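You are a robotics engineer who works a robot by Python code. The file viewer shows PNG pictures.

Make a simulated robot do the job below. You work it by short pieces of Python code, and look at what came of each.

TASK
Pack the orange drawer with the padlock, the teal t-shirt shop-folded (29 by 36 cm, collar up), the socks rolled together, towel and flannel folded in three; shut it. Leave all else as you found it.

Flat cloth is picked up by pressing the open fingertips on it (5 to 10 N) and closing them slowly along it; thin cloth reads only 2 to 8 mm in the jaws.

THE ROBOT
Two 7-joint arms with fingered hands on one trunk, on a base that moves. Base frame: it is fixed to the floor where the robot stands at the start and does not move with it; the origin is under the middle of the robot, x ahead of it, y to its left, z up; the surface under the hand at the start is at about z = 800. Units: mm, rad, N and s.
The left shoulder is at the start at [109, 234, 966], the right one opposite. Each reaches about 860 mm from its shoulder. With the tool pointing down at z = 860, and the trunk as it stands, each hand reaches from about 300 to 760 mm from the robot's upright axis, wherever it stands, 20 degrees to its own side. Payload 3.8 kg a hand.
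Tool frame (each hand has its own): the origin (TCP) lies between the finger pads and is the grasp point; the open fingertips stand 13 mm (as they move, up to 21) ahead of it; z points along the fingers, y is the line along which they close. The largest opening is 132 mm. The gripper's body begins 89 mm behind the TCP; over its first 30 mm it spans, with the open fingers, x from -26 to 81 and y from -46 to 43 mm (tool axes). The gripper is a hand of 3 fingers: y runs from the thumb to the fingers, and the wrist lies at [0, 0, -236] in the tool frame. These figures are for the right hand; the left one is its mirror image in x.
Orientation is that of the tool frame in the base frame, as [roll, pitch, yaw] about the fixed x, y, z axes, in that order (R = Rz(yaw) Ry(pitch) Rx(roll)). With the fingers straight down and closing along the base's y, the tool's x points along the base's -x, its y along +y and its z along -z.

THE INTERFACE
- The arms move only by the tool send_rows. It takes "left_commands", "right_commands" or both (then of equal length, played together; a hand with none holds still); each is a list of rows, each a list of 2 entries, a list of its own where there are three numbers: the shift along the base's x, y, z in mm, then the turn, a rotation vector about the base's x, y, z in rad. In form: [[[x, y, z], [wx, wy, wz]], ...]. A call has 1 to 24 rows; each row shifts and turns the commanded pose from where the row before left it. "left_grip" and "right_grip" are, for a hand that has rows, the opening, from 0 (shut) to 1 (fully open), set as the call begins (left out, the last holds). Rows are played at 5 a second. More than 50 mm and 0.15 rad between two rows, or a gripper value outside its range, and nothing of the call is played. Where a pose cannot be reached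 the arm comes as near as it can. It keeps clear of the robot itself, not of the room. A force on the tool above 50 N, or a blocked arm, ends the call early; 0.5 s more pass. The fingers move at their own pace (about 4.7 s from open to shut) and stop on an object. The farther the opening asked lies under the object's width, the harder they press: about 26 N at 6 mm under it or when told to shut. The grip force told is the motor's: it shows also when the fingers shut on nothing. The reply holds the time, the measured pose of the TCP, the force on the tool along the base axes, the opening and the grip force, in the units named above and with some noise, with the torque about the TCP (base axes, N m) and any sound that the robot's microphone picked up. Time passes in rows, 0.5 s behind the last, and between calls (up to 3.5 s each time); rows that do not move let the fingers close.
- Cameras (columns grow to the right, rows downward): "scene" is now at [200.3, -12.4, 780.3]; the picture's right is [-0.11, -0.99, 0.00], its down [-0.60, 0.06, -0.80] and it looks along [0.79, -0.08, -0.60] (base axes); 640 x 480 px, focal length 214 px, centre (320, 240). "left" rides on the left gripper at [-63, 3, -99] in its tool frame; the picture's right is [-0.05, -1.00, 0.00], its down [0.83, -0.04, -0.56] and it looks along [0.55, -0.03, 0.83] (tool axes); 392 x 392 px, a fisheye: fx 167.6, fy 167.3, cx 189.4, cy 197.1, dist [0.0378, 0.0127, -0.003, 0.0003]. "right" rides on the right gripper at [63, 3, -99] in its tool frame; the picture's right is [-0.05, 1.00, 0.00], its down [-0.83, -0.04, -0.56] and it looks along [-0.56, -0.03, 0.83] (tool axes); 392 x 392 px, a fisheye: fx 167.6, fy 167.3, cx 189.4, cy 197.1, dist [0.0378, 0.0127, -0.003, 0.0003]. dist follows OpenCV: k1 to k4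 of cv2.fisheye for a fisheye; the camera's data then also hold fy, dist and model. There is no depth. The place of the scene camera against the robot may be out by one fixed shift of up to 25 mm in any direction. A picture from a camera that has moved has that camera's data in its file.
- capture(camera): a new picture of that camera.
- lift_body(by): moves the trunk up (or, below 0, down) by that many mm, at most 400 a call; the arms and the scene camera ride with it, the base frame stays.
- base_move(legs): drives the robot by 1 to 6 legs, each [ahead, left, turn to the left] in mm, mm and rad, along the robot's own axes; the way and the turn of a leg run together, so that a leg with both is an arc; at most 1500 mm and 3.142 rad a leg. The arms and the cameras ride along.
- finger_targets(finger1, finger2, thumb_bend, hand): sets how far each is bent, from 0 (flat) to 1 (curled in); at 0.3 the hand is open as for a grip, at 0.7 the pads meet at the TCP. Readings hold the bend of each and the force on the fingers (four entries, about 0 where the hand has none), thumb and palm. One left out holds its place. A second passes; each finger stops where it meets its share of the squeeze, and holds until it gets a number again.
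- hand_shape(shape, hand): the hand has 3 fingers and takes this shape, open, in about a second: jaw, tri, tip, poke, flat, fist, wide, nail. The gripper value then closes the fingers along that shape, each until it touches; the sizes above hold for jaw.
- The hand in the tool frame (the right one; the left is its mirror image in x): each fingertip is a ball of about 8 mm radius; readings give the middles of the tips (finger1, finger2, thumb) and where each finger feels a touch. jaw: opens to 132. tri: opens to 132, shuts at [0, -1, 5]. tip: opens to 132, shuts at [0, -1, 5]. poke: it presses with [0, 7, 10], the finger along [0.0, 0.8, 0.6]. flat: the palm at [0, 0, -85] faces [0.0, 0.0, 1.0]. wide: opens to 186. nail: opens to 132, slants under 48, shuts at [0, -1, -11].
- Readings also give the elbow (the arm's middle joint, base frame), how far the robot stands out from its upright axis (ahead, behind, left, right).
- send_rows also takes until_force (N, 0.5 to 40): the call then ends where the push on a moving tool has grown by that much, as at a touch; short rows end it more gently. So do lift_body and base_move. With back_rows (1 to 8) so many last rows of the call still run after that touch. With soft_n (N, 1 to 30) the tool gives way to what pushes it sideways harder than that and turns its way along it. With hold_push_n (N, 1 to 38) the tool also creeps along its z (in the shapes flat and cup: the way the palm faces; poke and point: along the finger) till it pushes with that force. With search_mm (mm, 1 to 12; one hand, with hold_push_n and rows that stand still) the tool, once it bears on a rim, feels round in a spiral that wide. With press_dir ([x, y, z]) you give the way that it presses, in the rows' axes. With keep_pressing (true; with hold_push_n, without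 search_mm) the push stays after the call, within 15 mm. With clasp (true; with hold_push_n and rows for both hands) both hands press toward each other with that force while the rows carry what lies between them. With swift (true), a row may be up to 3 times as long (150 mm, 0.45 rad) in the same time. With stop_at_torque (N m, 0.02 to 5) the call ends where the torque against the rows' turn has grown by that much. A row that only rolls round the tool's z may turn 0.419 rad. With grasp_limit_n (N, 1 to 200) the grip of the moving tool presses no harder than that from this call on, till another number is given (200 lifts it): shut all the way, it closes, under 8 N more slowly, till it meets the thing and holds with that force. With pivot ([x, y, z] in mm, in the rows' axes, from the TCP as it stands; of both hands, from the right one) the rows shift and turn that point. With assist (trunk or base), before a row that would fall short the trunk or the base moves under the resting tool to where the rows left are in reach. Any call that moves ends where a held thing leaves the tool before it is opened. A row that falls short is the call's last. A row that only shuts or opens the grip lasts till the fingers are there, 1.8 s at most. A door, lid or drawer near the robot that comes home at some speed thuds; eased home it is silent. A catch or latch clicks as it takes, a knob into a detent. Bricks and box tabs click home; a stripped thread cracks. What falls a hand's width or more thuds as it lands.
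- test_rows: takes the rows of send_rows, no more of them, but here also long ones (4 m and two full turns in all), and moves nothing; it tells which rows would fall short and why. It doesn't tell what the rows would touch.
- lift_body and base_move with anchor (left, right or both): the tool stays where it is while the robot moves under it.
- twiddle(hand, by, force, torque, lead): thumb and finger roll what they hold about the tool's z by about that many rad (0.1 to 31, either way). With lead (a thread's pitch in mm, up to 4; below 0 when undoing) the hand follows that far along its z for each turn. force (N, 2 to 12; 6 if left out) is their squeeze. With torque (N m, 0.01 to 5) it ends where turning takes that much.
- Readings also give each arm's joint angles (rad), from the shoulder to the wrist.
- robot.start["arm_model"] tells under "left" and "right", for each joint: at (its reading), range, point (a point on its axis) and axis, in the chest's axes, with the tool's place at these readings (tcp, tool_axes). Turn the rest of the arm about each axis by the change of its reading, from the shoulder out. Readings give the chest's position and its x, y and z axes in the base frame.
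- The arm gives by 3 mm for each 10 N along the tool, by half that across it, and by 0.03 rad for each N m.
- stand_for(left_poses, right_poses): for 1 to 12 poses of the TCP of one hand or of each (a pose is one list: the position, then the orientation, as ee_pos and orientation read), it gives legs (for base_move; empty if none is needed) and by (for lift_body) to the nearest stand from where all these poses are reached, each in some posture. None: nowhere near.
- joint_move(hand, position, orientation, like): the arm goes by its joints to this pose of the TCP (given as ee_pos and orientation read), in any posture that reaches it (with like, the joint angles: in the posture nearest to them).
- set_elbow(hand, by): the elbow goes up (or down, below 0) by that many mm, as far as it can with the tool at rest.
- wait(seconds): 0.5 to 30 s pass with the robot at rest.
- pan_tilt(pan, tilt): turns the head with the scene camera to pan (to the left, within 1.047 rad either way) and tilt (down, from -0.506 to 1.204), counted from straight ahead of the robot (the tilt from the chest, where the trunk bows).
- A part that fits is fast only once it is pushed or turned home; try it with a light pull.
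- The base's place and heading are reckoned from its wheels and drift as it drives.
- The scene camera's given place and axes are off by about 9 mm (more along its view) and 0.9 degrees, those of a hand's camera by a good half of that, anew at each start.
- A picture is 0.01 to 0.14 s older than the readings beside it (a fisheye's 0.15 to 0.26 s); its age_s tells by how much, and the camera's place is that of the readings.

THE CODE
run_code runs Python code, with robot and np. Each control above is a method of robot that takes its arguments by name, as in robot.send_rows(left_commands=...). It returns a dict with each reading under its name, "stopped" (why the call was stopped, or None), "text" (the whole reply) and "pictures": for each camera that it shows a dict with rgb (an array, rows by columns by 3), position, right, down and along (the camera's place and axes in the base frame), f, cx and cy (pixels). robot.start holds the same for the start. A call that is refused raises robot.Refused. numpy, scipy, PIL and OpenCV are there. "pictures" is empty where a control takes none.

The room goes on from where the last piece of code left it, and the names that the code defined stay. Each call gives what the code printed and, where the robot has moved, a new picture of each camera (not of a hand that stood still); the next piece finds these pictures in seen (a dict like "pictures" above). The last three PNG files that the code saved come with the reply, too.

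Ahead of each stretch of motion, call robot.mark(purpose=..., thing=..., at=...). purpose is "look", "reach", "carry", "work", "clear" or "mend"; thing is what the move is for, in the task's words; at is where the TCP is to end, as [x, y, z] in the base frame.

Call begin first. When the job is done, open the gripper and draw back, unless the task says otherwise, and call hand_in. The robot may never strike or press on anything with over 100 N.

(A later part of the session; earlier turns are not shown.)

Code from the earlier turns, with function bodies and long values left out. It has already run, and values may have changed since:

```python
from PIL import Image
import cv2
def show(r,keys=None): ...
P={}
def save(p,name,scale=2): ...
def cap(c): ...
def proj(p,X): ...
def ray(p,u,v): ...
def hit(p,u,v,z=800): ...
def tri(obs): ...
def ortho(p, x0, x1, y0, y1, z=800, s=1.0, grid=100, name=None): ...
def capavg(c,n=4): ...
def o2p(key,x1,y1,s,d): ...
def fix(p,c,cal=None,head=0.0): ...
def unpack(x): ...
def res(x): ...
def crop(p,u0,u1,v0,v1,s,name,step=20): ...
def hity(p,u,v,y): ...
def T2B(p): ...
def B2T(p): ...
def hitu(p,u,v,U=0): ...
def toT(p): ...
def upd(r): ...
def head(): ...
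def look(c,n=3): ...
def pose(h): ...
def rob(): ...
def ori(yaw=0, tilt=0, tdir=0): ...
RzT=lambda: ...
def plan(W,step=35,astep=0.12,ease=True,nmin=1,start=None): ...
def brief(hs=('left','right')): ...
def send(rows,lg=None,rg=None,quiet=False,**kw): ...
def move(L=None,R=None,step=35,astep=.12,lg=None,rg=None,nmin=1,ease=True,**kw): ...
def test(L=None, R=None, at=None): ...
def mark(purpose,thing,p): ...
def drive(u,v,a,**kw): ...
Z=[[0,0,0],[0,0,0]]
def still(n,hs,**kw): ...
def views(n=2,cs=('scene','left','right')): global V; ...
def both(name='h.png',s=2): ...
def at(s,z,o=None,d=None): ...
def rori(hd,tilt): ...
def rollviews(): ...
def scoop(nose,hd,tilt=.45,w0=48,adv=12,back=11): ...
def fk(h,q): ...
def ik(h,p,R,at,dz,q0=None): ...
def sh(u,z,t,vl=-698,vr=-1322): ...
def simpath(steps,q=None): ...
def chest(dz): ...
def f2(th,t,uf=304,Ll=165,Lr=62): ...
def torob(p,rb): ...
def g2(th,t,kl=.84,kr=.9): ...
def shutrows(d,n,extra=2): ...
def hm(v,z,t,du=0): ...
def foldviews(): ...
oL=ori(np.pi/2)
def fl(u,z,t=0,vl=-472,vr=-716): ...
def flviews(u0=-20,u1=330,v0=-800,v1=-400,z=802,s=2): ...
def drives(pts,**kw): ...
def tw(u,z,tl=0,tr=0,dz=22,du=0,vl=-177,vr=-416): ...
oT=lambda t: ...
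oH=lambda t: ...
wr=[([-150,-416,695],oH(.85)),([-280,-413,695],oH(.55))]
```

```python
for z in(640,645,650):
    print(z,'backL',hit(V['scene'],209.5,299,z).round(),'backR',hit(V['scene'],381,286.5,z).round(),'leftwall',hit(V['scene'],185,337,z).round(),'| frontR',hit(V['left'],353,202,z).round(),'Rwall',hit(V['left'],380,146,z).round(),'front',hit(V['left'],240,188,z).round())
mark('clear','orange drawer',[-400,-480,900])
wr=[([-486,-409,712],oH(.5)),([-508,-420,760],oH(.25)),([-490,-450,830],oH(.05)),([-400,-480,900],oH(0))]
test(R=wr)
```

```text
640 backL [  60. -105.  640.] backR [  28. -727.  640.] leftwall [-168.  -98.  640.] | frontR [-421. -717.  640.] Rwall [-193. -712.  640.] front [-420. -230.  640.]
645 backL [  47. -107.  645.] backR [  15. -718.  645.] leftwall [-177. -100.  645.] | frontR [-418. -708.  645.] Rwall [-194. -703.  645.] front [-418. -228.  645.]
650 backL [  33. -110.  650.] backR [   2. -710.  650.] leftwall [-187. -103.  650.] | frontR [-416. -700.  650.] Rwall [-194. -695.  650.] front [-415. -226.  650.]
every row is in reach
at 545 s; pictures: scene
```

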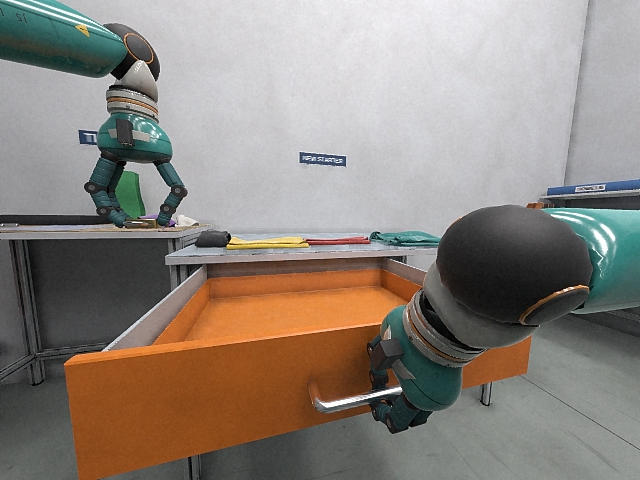

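```python
still(5,['right'],rg=24/132,quiet=True)
move(R=wr,step=22)
mark('carry','padlock',[-95,-320,660])
drive(-695,-480,0.0)
upd(robot.pan_tilt(pan=0.0,tilt=0.15))
test(L=[([-95,-320,800],oL),[-95,-320,657]])
move(L=[([-95,-320,790],oL)])
views(3);P['d2']=V;both()
ortho(V['left'],-460,60,-760,-60,z=645,s=1.5,grid=50,name='b.png')
```

```text
R p [-398.9 -479.7  900.5] z [-0. -0. -1.] y [-1.  0.  0.] w 23.7 gf 0.1 F [-0.9, 0.1, -0.5] ff [0.1, 0.0, 0.0, 0.0, 0.0, 0.0] q [ 1.72  1.29 -0.85  1.85  1.66 -1.82 -2.17]
t 550.6 rob [-902.386 -231.741   -0.003] stopped None ["right joints allow a turn about the tool's z of: [5.061, -0.698]", 'stops so far: 1']
L p [ -66.1 -337.4  905.8] z [-0. -0. -1.] y [-0.05  1.   -0.  ] w 35.4 gf 23.5 F [0.2, -0.1, -0.9] ff [12.2, 10.0, 0.0, 0.0, 22.0, 0.0] q [ 1.98  0.85 -1.05  1.22 -1.61  1.81 -0.71]
R p [-183.1 -735.1  900.9] z [-0.   -0.01 -1.  ] y [-1. -0.  0.] w 23.7 gf 0.0 F [-0.6, 0.2, -0.3] ff [0.0, 0.1, 0.0, 0.1, 0.1, 0.0] q [ 1.72  1.29 -0.85  1.85  1.66 -1.82 -2.17]
t 553.5 rob [-687.639 -488.837    0.001] stopped None ['stops so far: 1']
every row is in reach
L p [ -94.7 -320.3  790.8] z [ 0. -0. -1.] y [-1.  0. -0.] w 35.4 gf 23.1 F [0.3, -0.2, -0.6] ff [11.4, 10.2, 0.1, 0.1, 21.5, 0.0] q [ 1.73  0.92 -1.04  1.45 -1.71  1.64  0.88]
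t 558.0 rob [-687.399 -489.106    0.001] stopped None ["left joints allow a turn about the tool's z of: [3.84, -2.094]", 'stops so far: 1']
at 558 s; pictures: scene, right, left, h.png, b.png
```

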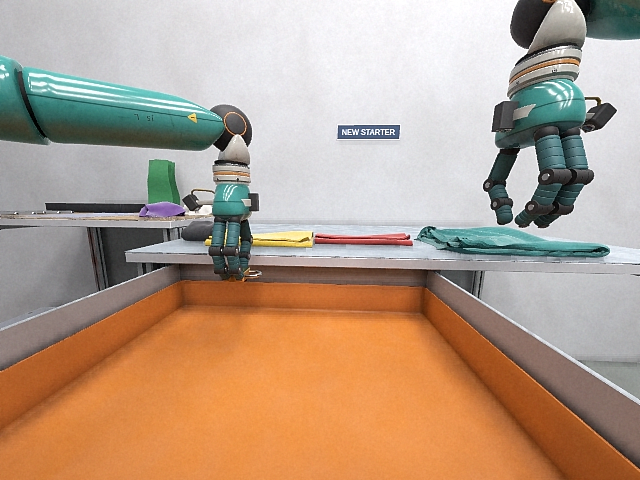

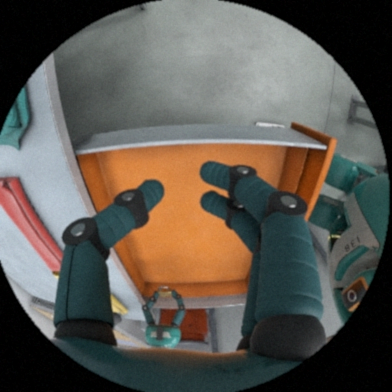

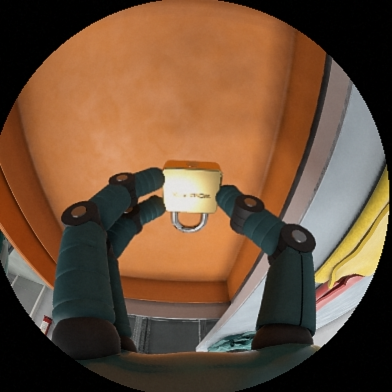

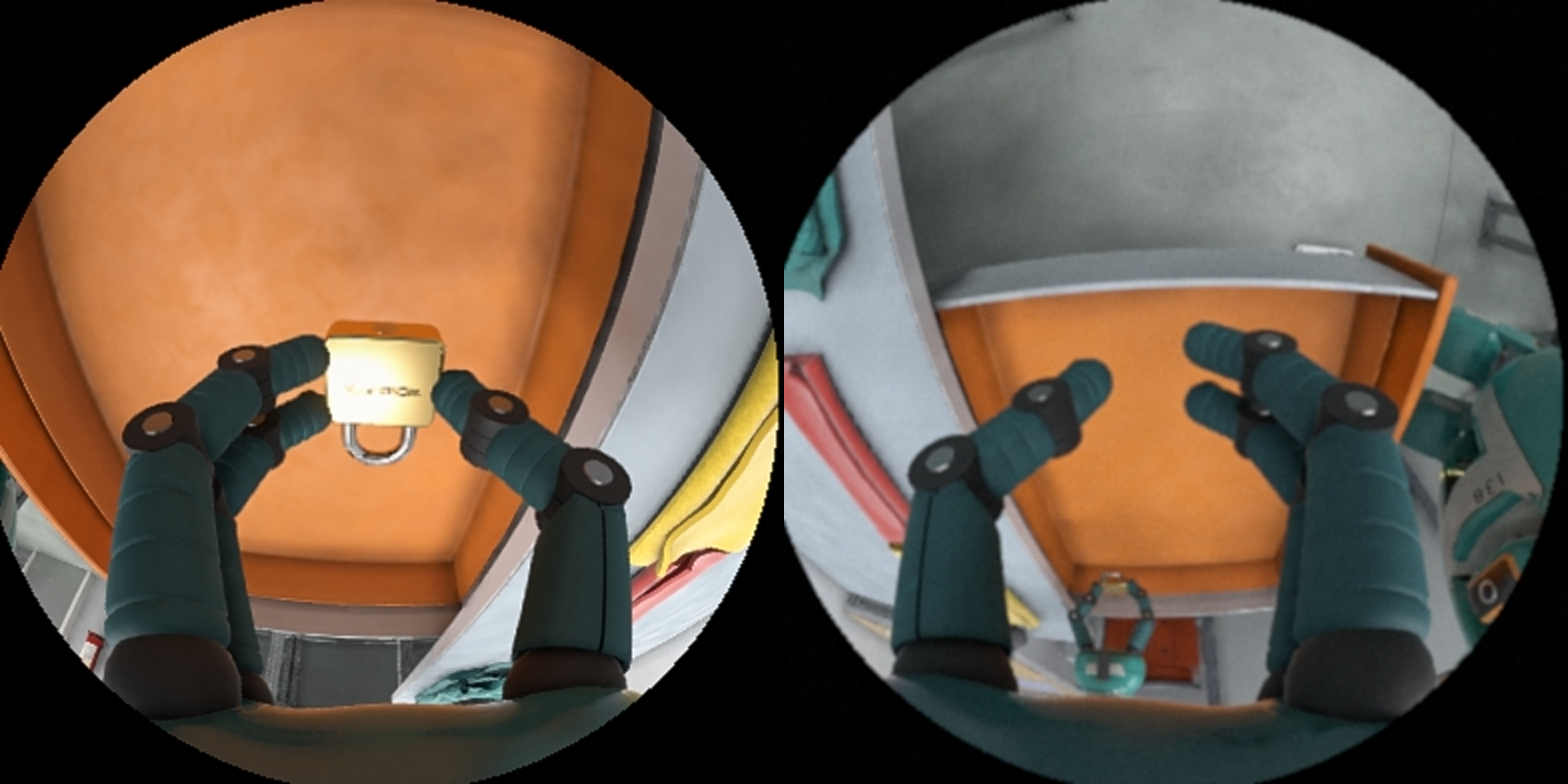

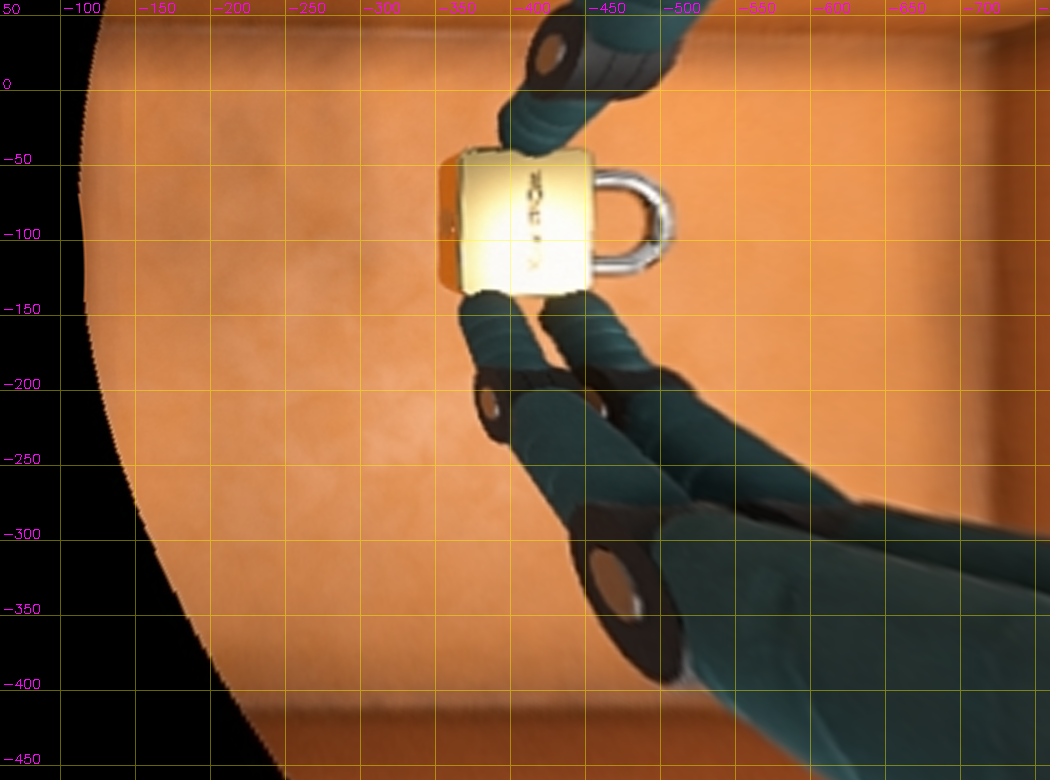

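```python
move(L=[[-85,-315,680]],step=25,quiet=True)
move(L=[[-85,-315,648]],step=4,ease=False,until_force=2.5)
zt=pose('left')[0][2];print('touch z',zt)
```

```text
L p [ -85.2 -315.2  662.3] z [ 0.  0. -1.] y [-1. -0. -0.] w 35.4 gf 23.3 F [0.3, 0.1, 0.0] ff [11.3, 10.3, 0.1, 0.0, 21.7, 0.0] q [ 1.57  0.81 -1.13  1.27 -1.84  1.43  0.79]
t 561.5 rob [-687.3   -489.092    0.001] stopped stopped in row 7 (left hand): the force on the tool changed by as much as was asked; the commanded pose now lies on the row's line, as far along as the tool got ["left joints allow a turn about the tool's z of: [3.665, -2.269]", 'stops so far: 1', "stopped in row 7 (left hand): the force on the tool changed by as much as was asked; the commanded pose now lies on the row's line, as far along as the tool got"]
touch z 662.2999999999998
at 562 s; pictures: scene, left
```

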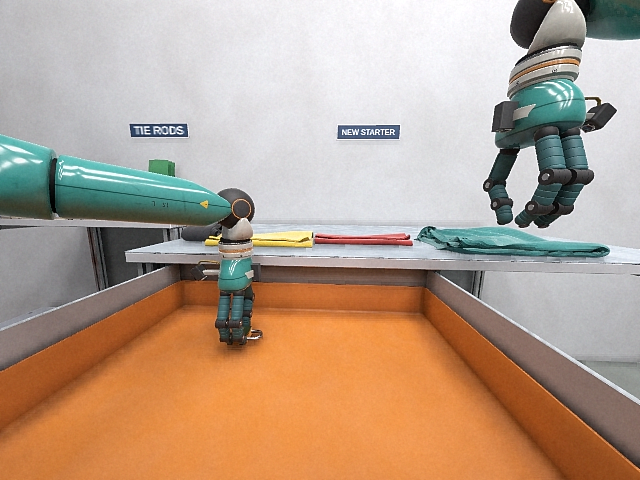

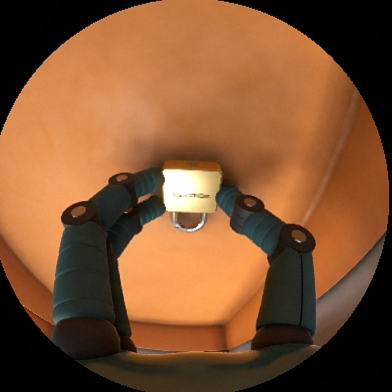

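```python
mark('clear','padlock',[-110,-340,960])
still(3,['left'],lg=50/132,quiet=True)
move(L=[[-86,-315,720],([-115,-335,830],ori(np.pi/2-.4))],step=30,quiet=True)
upd(robot.lift_body(by=120));brief()
def cr(v,z,t,ul=273,ur=74): return ([ul,v,z],ori(0,t,np.pi/2)),([ur,v,z],ori(0,t,np.pi/2))
for at_ in([-262,-1030,-.35],[-265,-1080,-.3],[-262,-1000,-.5]):
    print(at_)
    simpath([(cr(-1150,900,.45),at_,-14),(cr(-1112,822,.45),at_,-14),(cr(-1000,1020,.1),at_,-14),(cr(-900,1180,0),at_,-14)],q={'left':np.array([1.2,.8,-1.05,1.45,-1.66,1.16,-.5]),'right':np.array([1.77,.5,-1.5,1.8,1.56,-1.57,0])})
```

```text
L p [-114.8 -335.7  946.7] z [-0.  0. -1.] y [-0.92  0.39  0.  ] w 49.4 gf 0.1 F [0.7, 0.0, 0.3] ff [0.0, 0.0, 0.0, 0.1, 0.0, 0.0] q [ 1.55  0.74 -1.14  1.22 -1.65  1.62  0.39]
R p [-181.6 -735.8 1018. ] z [-0. -0. -1.] y [-1. -0.  0.] w 23.7 gf 0.1 F [-0.4, -0.3, -0.5] ff [0.0, 0.0, 0.0, 0.0, 0.1, 0.1] q [ 1.36  1.02 -0.76  1.6   1.48 -1.9  -2.32]
t 567.5 rob [-687.3   -489.092    0.001] stopped None ['stops so far: 1']
[-262, -1030, -0.35]
[  273 -1150   900] -14 l [ 1.67  0.16 -1.33  0.59 -1.79  1.86 -0.48] e0/0.00 el[  114. -1002.  1148.] | r [ 1.4   0.83 -1.26  1.96  1.65 -1.12 -0.57] e0/0.00 el[  -95. -1498.  1136.]
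[  273 -1112   822] -14 l [ 1.52  0.25 -1.38  0.75 -1.84  1.75 -0.41] e0/0.00 el[ 129. -962. 1105.] | r [ 1.31  0.68 -1.36  1.87  1.47 -1.03 -0.53] e0/0.00 el[  -79. -1466.  1087.]
[  273 -1000  1020] -14 l [ 1.54  0.98 -1.03  1.59 -1.56  1.85 -0.28] e0/0.00 el[ 165. -750. 1199.] | r [ 1.92  0.31 -1.24  1.68  1.77 -1.48 -0.15] e0/0.00 el[    1. -1314.  1247.]
[ 273 -900 1180] -14 l [ 1.82  1.3  -1.06  1.53 -1.27  1.98 -0.5 ] e0/0.00 el[ 120. -676. 1291.] | r [ 2.35 -0.01 -1.07  1.    1.97 -1.8  -0.31] e0/0.00 el[  -39. -1165.  1337.]
[-265, -1080, -0.3]
[  273 -1150   900] -14 l [ 1.64  0.3  -1.35  0.84 -1.77  1.86 -0.42] e0/0.00 el[ 131. -992. 1150.] | r [ 1.43  0.76 -1.29  1.98  1.58 -1.1  -0.41] e0/0.00 el[  -58. -1520.  1134.]
[  273 -1112   822] -14 l [ 1.5   0.36 -1.4   0.93 -1.83  1.75 -0.39] e0/0.00 el[ 136. -960. 1109.] | r [ 1.34  0.6  -1.39  1.86  1.41 -1.01 -0.38] e0/0.00 el[  -45. -1484.  1085.]
[  273 -1000  1020] -14 l [ 1.55  1.05 -1.07  1.61 -1.53  1.82 -0.37] e0/0.00 el[ 141. -760. 1207.] | r [ 1.94  0.21 -1.23  1.57  1.75 -1.5  -0.1 ] e0/0.00 el[   15. -1316.  1243.]
[ 273 -900 1180] -14 l [ 1.82  1.34 -1.08  1.49 -1.28  1.98 -0.62] e0/0.00 el[  92. -698. 1291.] | r [ 2.43 -0.16 -1.04  0.72  1.93 -1.83 -0.37] e0/0.00 el[  -56. -1155.  1329.]
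[-262, -1000, -0.5]
[  273 -1150   900] -14 l [ 1.62  0.33 -1.32  0.76 -1.75  1.88 -0.34] e0/0.00 el[ 150. -983. 1147.] | r [ 1.42  0.71 -1.23  1.81  1.7  -1.2  -0.75] e0/0.00 el[ -138. -1463.  1125.]
[  273 -1112   822] -14 l [ 1.47  0.41 -1.36  0.89 -1.8   1.77 -0.29] e0/0.00 el[ 162. -946. 1106.] | r [ 1.33  0.57 -1.34  1.73  1.55 -1.1  -0.73] e0/0.00 el[ -124. -1434.  1080.]
[  273 -1000  1020] -14 l [ 1.5   1.13 -1.03  1.69 -1.5   1.83 -0.17] e0/0.00 el[ 195. -739. 1206.] | r [ 1.93  0.25 -1.23  1.63  1.77 -1.5  -0.29] e0/0.00 el[  -38. -1301.  1243.]
[ 273 -900 1180] -14 l [ 1.78  1.46 -1.04  1.65 -1.22  1.98 -0.38] e0/0.00 el[ 147. -660. 1289.] | r [ 2.38 -0.04 -1.04  1.    1.96 -1.8  -0.41] e0/0.00 el[  -65. -1153.  1337.]
at 567 s; pictures: scene, right, left
```

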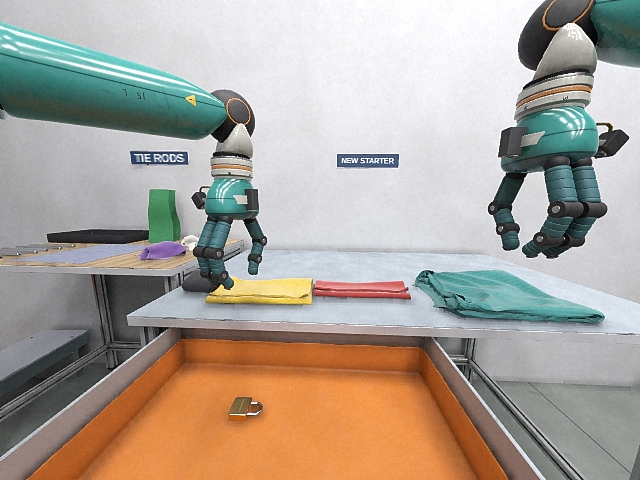

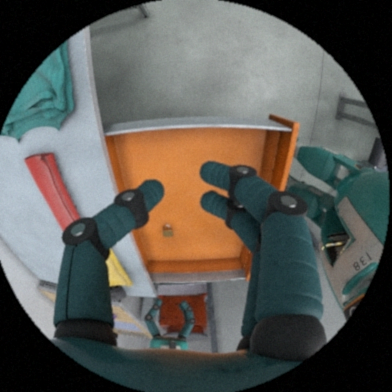

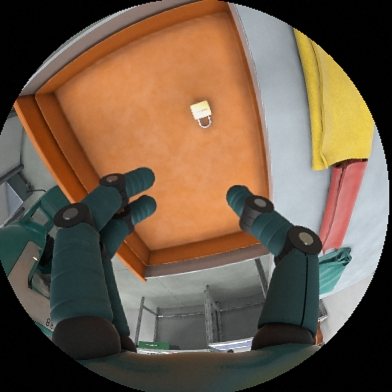

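```python
mark('reach','teal t-shirt',[273,-1112,825])
drives([(-690,-1020,-0.05),(-268,-1075,-0.33)])
upd(robot.pan_tilt(pan=0.3,tilt=0.7))
a,b=cr(-1140,900,.45)
test(L=[a],R=[b])
move(L=[a],R=[b],lg=50/132,rg=50/132)
views(3);P['sh0']=V;both()
ortho(V['scene'],-20,400,-1250,-700,z=799,s=1.5,grid=50,name='a.png')
ims=[ortho(V[c],-20,400,-1250,-700,z=812,s=1.5,grid=50) for c in('left','right')]
Image.fromarray(np.hstack(ims)).save('b.png')
```

```text
L p [  330.8 -1151.8   948.9] z [-0.  0. -1.] y [-0.73  0.68  0.  ] w 49.4 gf 0.0 F [0.2, 0.0, 0.7] ff [0.0, 0.0, 0.0, 0.1, 0.1, 0.1] q [ 1.56  0.74 -1.14  1.22 -1.64  1.63  0.39]
R p [  130.7 -1504.9  1020.3] z [-0. -0. -1.] y [-0.94  0.34  0.  ] w 23.7 gf 0.1 F [-0.5, 0.0, -0.1] ff [0.1, 0.0, 0.0, 0.0, 0.1, 0.1] q [ 1.36  1.02 -0.76  1.6   1.48 -1.9  -2.32]
t 575.3 rob [ -255.393 -1099.309    -0.344] stopped None ['stops so far: 1']
every row is in reach
L p [  273.7 -1140.5   899.9] z [-0.    0.44 -0.9 ] y [-0.    0.9   0.44] w 49.4 gf 0.0 F [0.0, 0.0, 0.9] ff [0.0, 0.1, 0.1, 0.0, 0.0, 0.0] q [ 1.67  0.53 -1.5   1.16 -1.6   1.78 -0.26]
R p [   73.7 -1139.4   899. ] z [-0.    0.43 -0.9 ] y [0.   0.9  0.43] w 49.9 gf 0.0 F [-0.5, -0.3, -0.6] ff [0.0, 0.1, 0.1, 0.0, 0.0, 0.0] q [ 1.26  0.54 -1.06  1.94  1.4  -1.35 -0.37]
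t 579.7 rob [ -255.181 -1099.379    -0.344] stopped None ["left joints allow a turn about the tool's z of: [2.618, -3.316]", "right joints allow a turn about the tool's z of: [3.665, -2.618]", 'stops so far: 1']
at 580 s; pictures: scene, right, left, h.png, a.png, b.png
```

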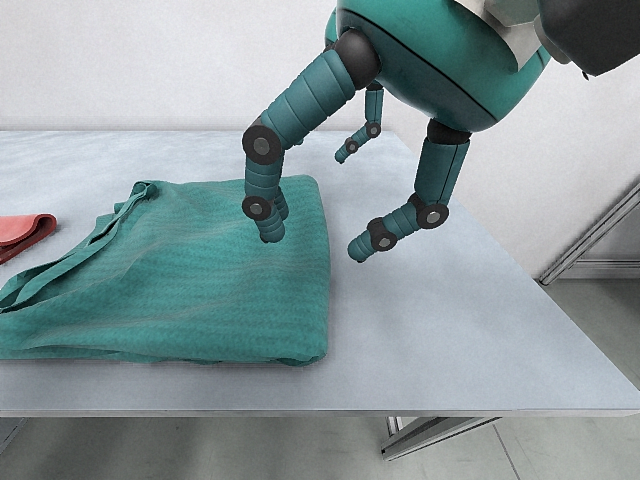

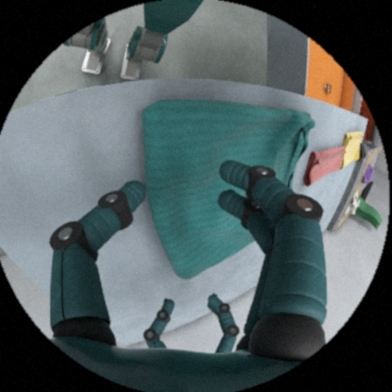

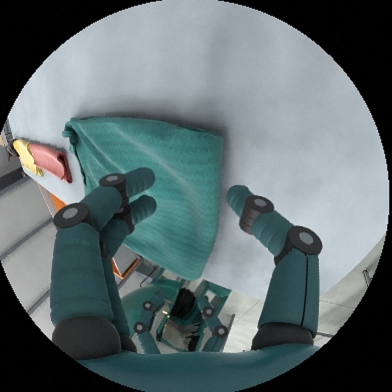

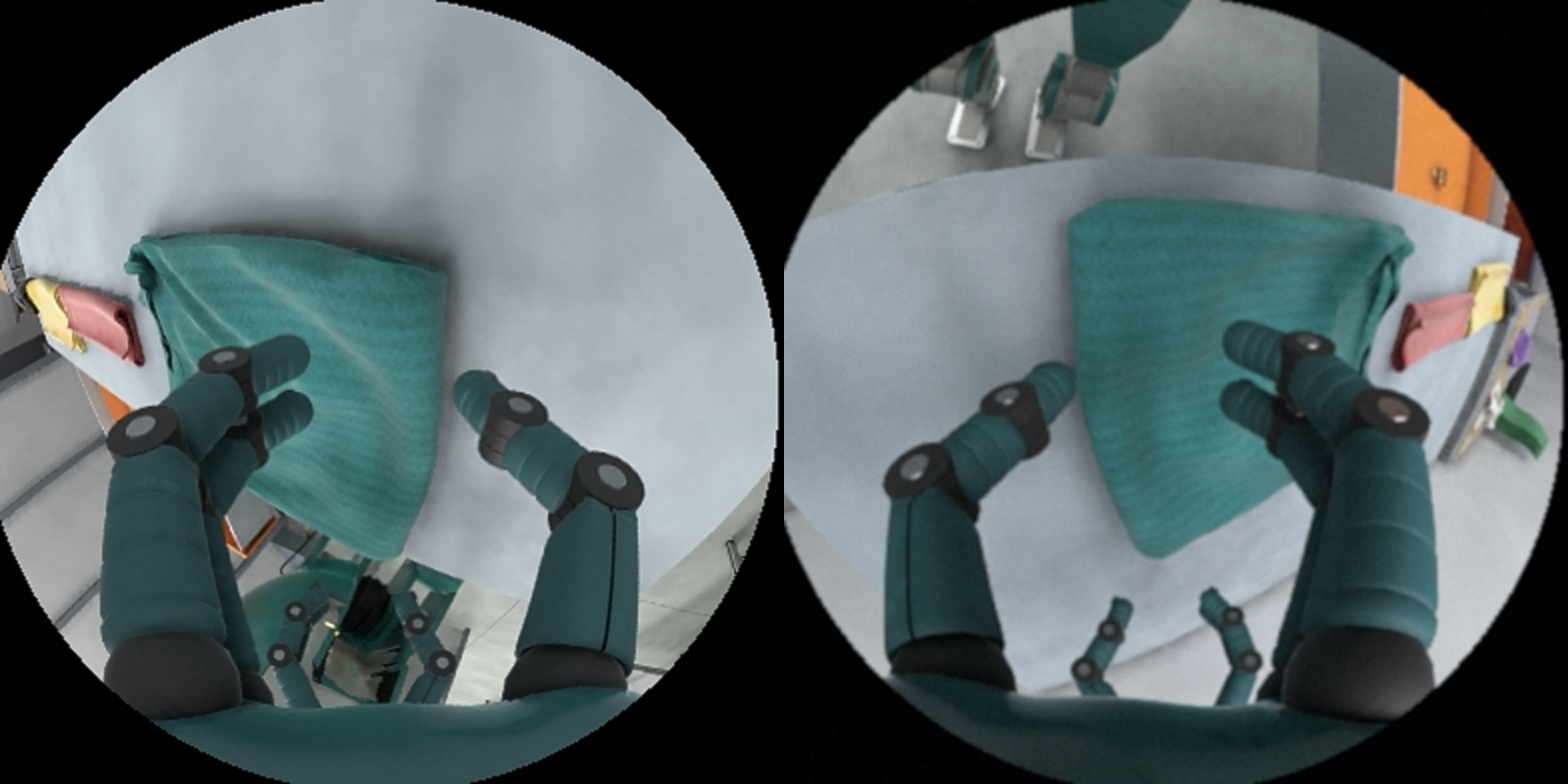

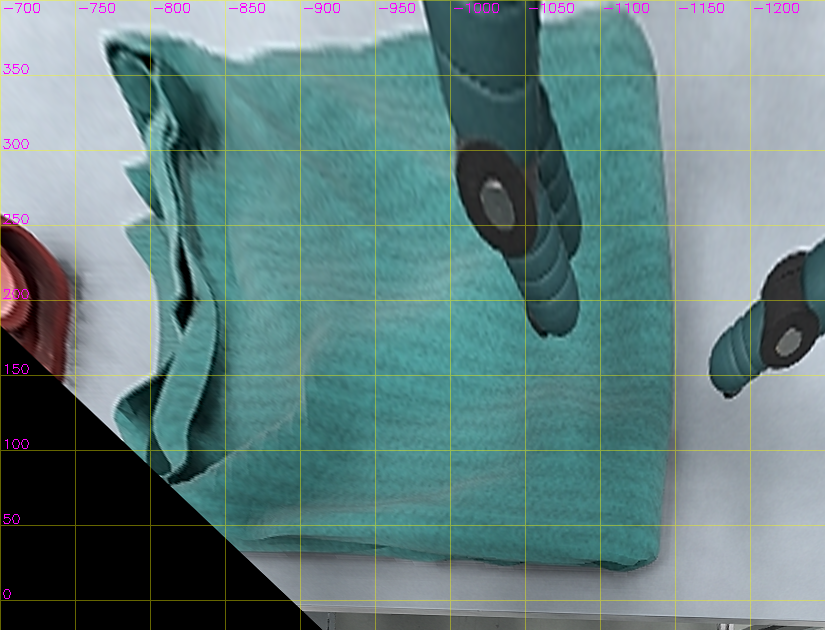

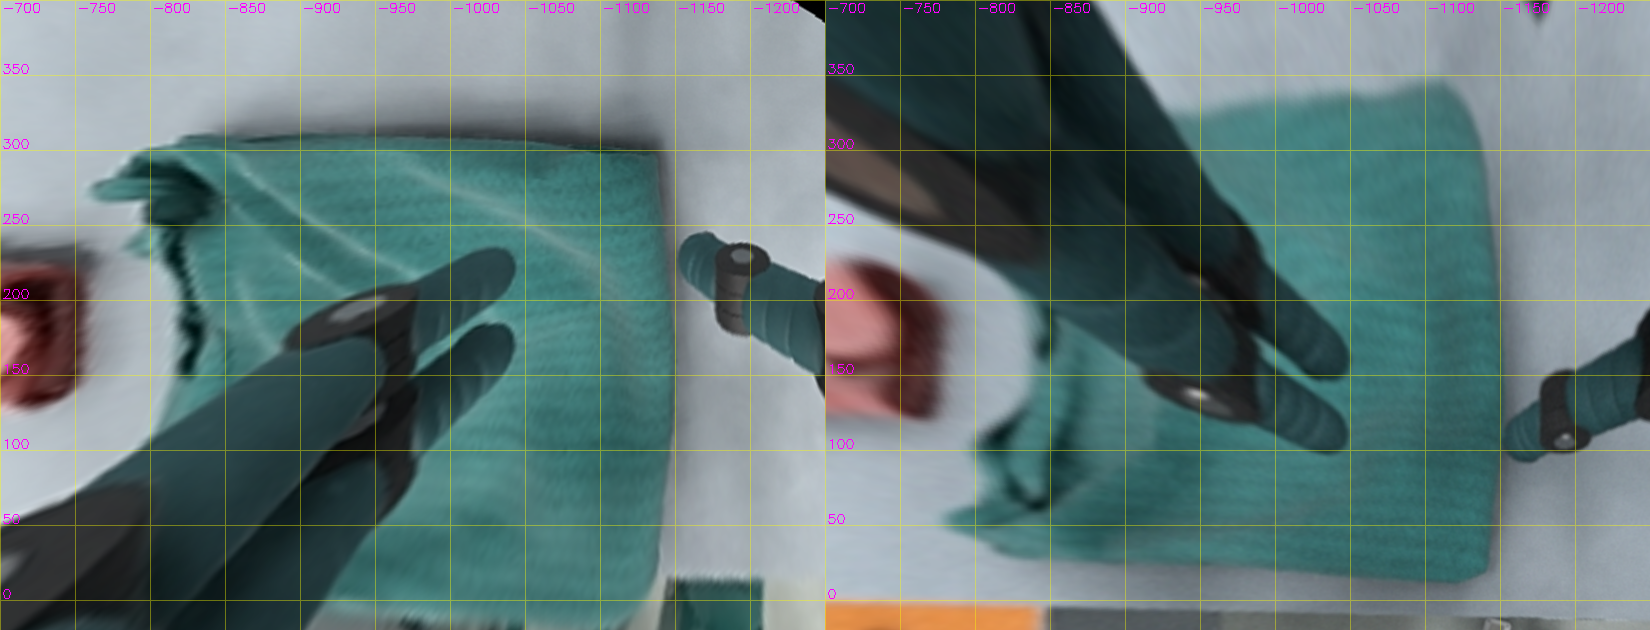

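```python
oC=ori(0,.45,np.pi/2)
move(L=[[262,-1134,855],[260,-1128,834]],R=[[64,-1136,856],[62,-1131,835]],step=20,quiet=True)
still(6,['left','right'],hold_push_n=2.5,press_dir=[0,0,-1])
views(2);both()
```

```text
L p [  259.8 -1127.8   832.1] z [ 0.    0.43 -0.9 ] y [0.   0.9  0.43] w 49.4 gf 0.0 F [0.0, -0.2, 0.8] ff [0.1, 0.0, 0.0, 0.0, 0.1, 0.1] q [ 1.57  0.52 -1.55  1.19 -1.66  1.68 -0.21]
R p [   62.3 -1131.3   828.7] z [-0.    0.44 -0.9 ] y [-0.    0.9   0.44] w 49.9 gf 0.0 F [-0.9, 0.0, -0.2] ff [0.1, 0.1, 0.1, 0.1, 0.1, 0.1] q [ 1.15  0.51 -1.16  1.9   1.26 -1.26 -0.41]
t 582.7 rob [ -255.181 -1099.379    -0.344] stopped None ["left joints allow a turn about the tool's z of: [2.793, -3.142]", "right joints allow a turn about the tool's z of: [3.84, -2.618]", 'stops so far: 1']
at 583 s; pictures: scene, right, left, h.png
```

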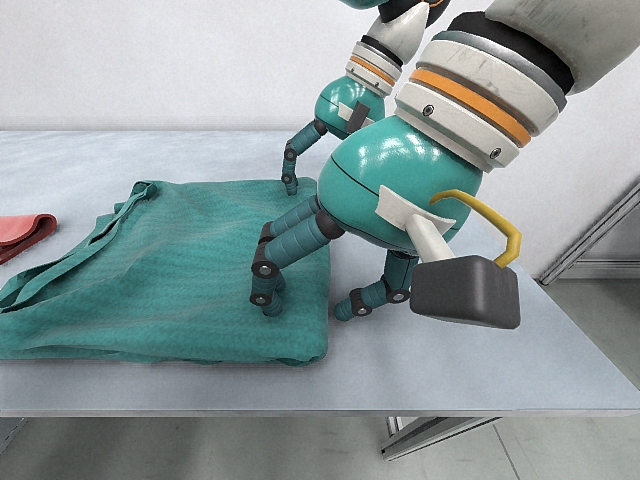

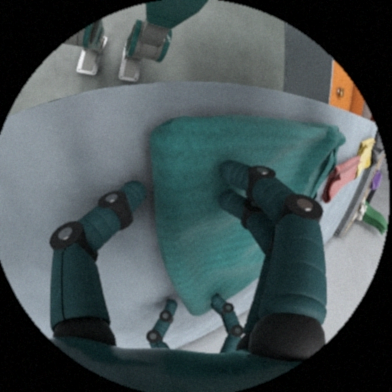

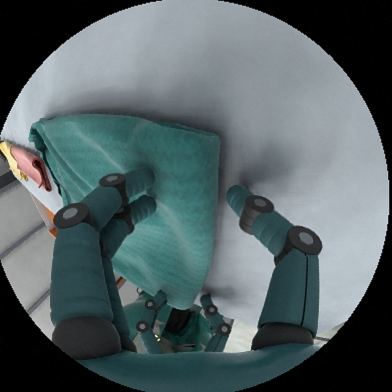

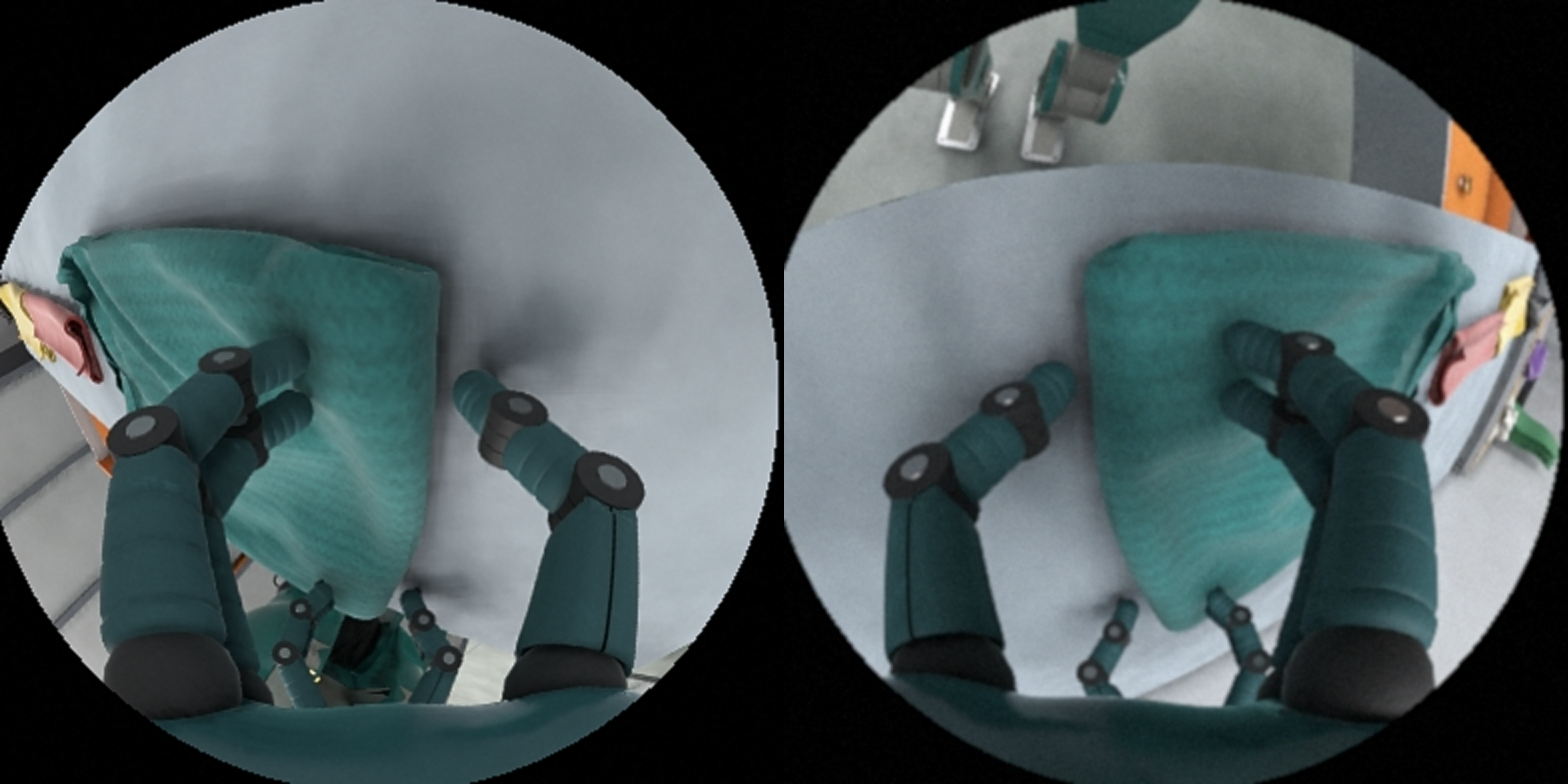

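```python
dn=lambda d,n:[[[0,0,-d/n],[0,0,0]]]*n
send({'left':dn(5,3)+[Z]*4,'right':dn(2,3)+[Z]*4},hold_push_n=3,press_dir=[0,0,-1])
```

```text
L p [  259.4 -1127.8   825.6] z [ 0.    0.43 -0.9 ] y [0.   0.9  0.43] w 49.1 gf 0.1 F [-0.4, -0.3, 3.9] ff [0.0, 0.0, 0.0, 0.1, 2.9, 0.1] q [ 1.56  0.51 -1.55  1.18 -1.67  1.67 -0.21]
R p [   62.7 -1131.8   826.3] z [-0.    0.43 -0.9 ] y [0.   0.9  0.43] w 49.7 gf 0.0 F [-1.2, -0.8, 3.4] ff [0.1, 0.0, 0.0, 0.1, 4.0, 0.0] q [ 1.15  0.51 -1.17  1.9   1.26 -1.26 -0.42]
t 584.6 rob [ -255.181 -1099.379    -0.344] stopped None ["left joints allow a turn about the tool's z of: [2.793, -3.142]", "right joints allow a turn about the tool's z of: [3.84, -2.618]", 'stops so far: 1']
at 585 s; pictures: scene, left
```

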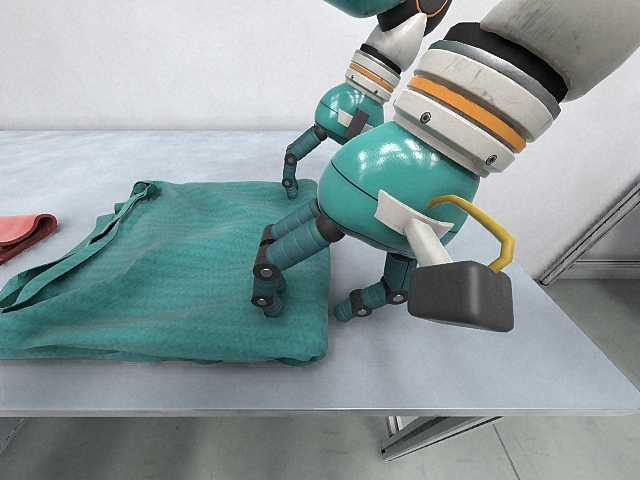

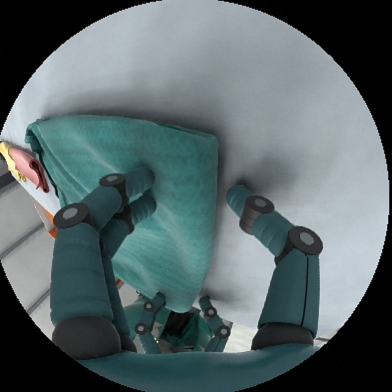

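```python
pl,pr=pose('left')[0],pose('right')[0]
d=np.array([0,14,-7.5])
move(L=[pl+d],R=[pr+d],lg=0,rg=0,nmin=8,ease=False,quiet=True)
still(2,['left','right'])
mark('carry','teal t-shirt',[260,-1090,875])
move(L=[[260,-1110,835],([260,-1092,875],ori(0,.42,np.pi/2))],R=[[62,-1114,836],([62,-1096,876],ori(0,.42,np.pi/2))],step=12)
views(3);both()
```

```text
L p [  258.9 -1113.5   819.5] z [-0.    0.44 -0.9 ] y [-0.    0.9   0.44] w 6.0 gf 26.1 F [-0.9, 1.0, 5.5] ff [0.0, 0.1, 0.0, 0.1, 0.0, 0.0] q [ 1.54  0.54 -1.56  1.22 -1.68  1.66 -0.2 ]
R p [   61.8 -1116.9   818.7] z [-0.    0.44 -0.9 ] y [-0.    0.9   0.44] w 1.8 gf 25.3 F [-0.3, 0.5, 2.7] ff [0.0, 0.0, 0.0, 0.0, 0.1, 0.1] q [ 1.15  0.47 -1.18  1.87  1.23 -1.25 -0.4 ]
t 587.6 rob [ -255.181 -1099.379    -0.344] stopped None ["left joints allow a turn about the tool's z of: [2.793, -3.142]", "right joints allow a turn about the tool's z of: [4.014, -2.618]", 'stops so far: 1']
L p [  260.3 -1092.5   873.3] z [ 0.    0.41 -0.91] y [0.   0.91 0.41] w 6.0 gf 25.5 F [-0.7, 0.1, 0.4] ff [0.0, 0.0, 0.0, 0.1, 0.0, 0.0] q [ 1.6   0.69 -1.51  1.41 -1.63  1.71 -0.18]
R p [   62.6 -1097.    875. ] z [ 0.    0.41 -0.91] y [0.   0.91 0.41] w 1.6 gf 25.8 F [0.0, -0.1, -0.9] ff [0.0, 0.0, 0.1, 0.0, 0.0, 0.0] q [ 1.26  0.42 -1.13  1.92  1.29 -1.36 -0.28]
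t 589.5 rob [ -255.181 -1099.379    -0.344] stopped None ["left joints allow a turn about the tool's z of: [2.793, -3.142]", "right joints allow a turn about the tool's z of: [3.665, -2.793]", 'stops so far: 1']
at 590 s; pictures: scene, right, left, h.png
```

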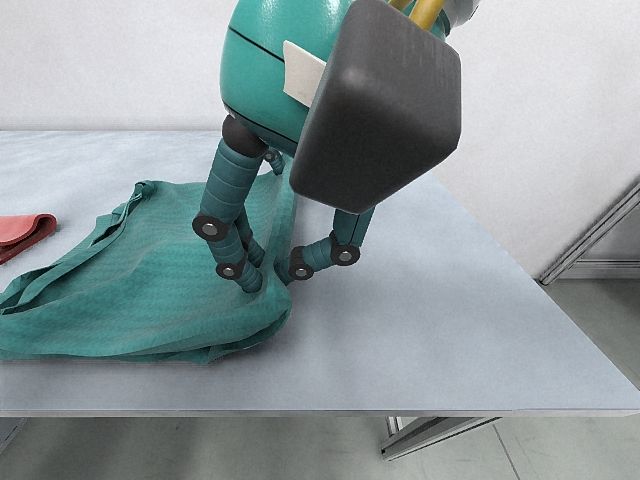

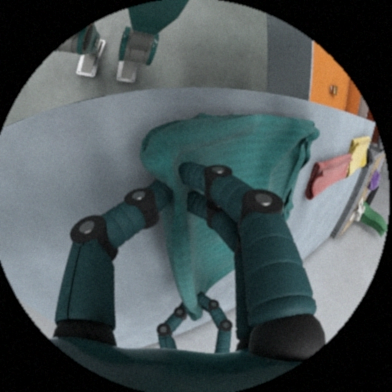

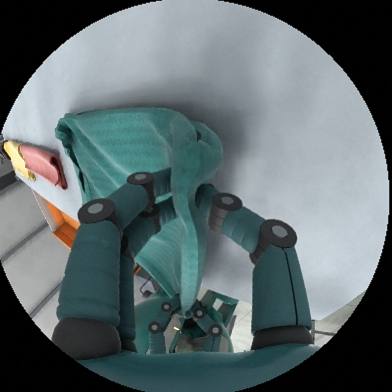

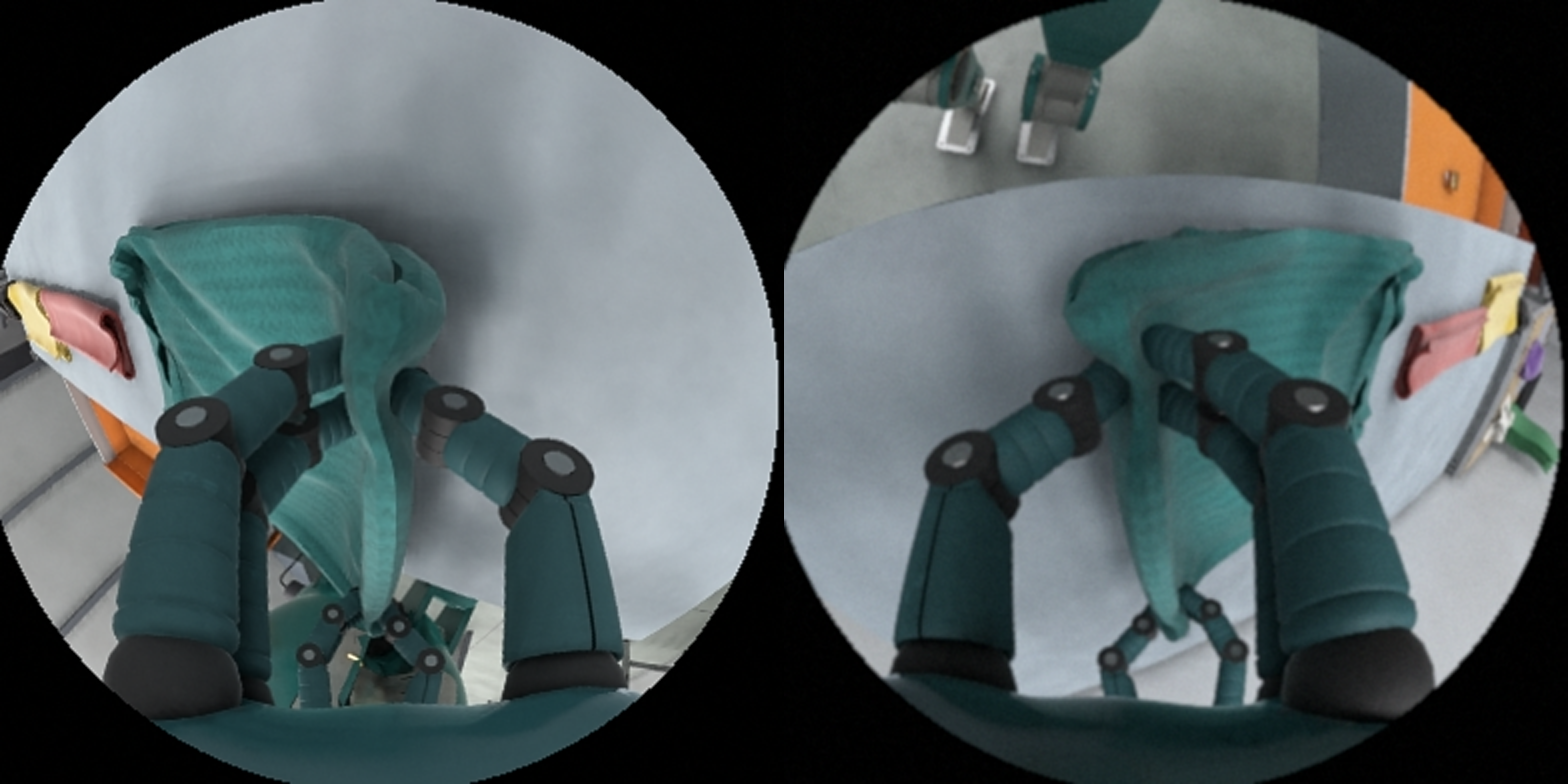

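```python
mark('carry','teal t-shirt',[200,-930,1200])
def pair(c,a,z,t=0,half=99):
    # c centre, a heading of the line from right hand to left hand, t lean of the fingers toward the finger side
    e=np.array([np.cos(a),np.sin(a)]);o=ori(a,abs(t),a+np.pi/2 if t>=0 else a-np.pi/2)
    return ([*(np.array(c)+half*e),z],o),([*(np.array(c)-half*e),z],o)
w=[pair([161,-1020],0,1010,.2),pair([161,-985],0,1130,.05),pair([165,-990],.15,1195,0)]
test([a for a,b in w],[b for a,b in w])
move(L=[a for a,b in w],R=[b for a,b in w],step=24)
upd(robot.pan_tilt(pan=0.7,tilt=0.3))
views(2);both();P['sh1']=V
Image.fromarray(cv2.resize(V['scene']['rgb'],None,fx=2,fy=2,interpolation=cv2.INTER_CUBIC)).save('a.png')
```

```text
every row is in reach
L p [ 263.4 -975.9 1194.7] z [-0.   -0.01 -1.  ] y [-0.14  0.99 -0.01] w 6.0 gf 26.1 F [-0.3, -0.2, -0.2] ff [0.1, 0.1, 0.0, 0.0, 0.0, 0.0] q [ 2.03  1.36 -1.3   1.58 -1.15  1.89 -0.33]
R p [   67.7 -1005.1  1195.2] z [ 0. -0. -1.] y [-0.15  0.99 -0.  ] w 1.6 gf 26.3 F [0.1, 0.2, -0.7] ff [0.0, 0.0, 0.1, 0.0, 0.1, 0.0] q [ 2.34  0.13 -1.06  1.2   2.   -1.8  -0.38]
t 593.5 rob [ -255.181 -1099.379    -0.344] stopped None ["left joints allow a turn about the tool's z of: [2.618, -3.491]", "right joints allow a turn about the tool's z of: [3.84, -2.618]", 'stops so far: 1']
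at 595 s; pictures: scene, right, left, h.png, a.png
```

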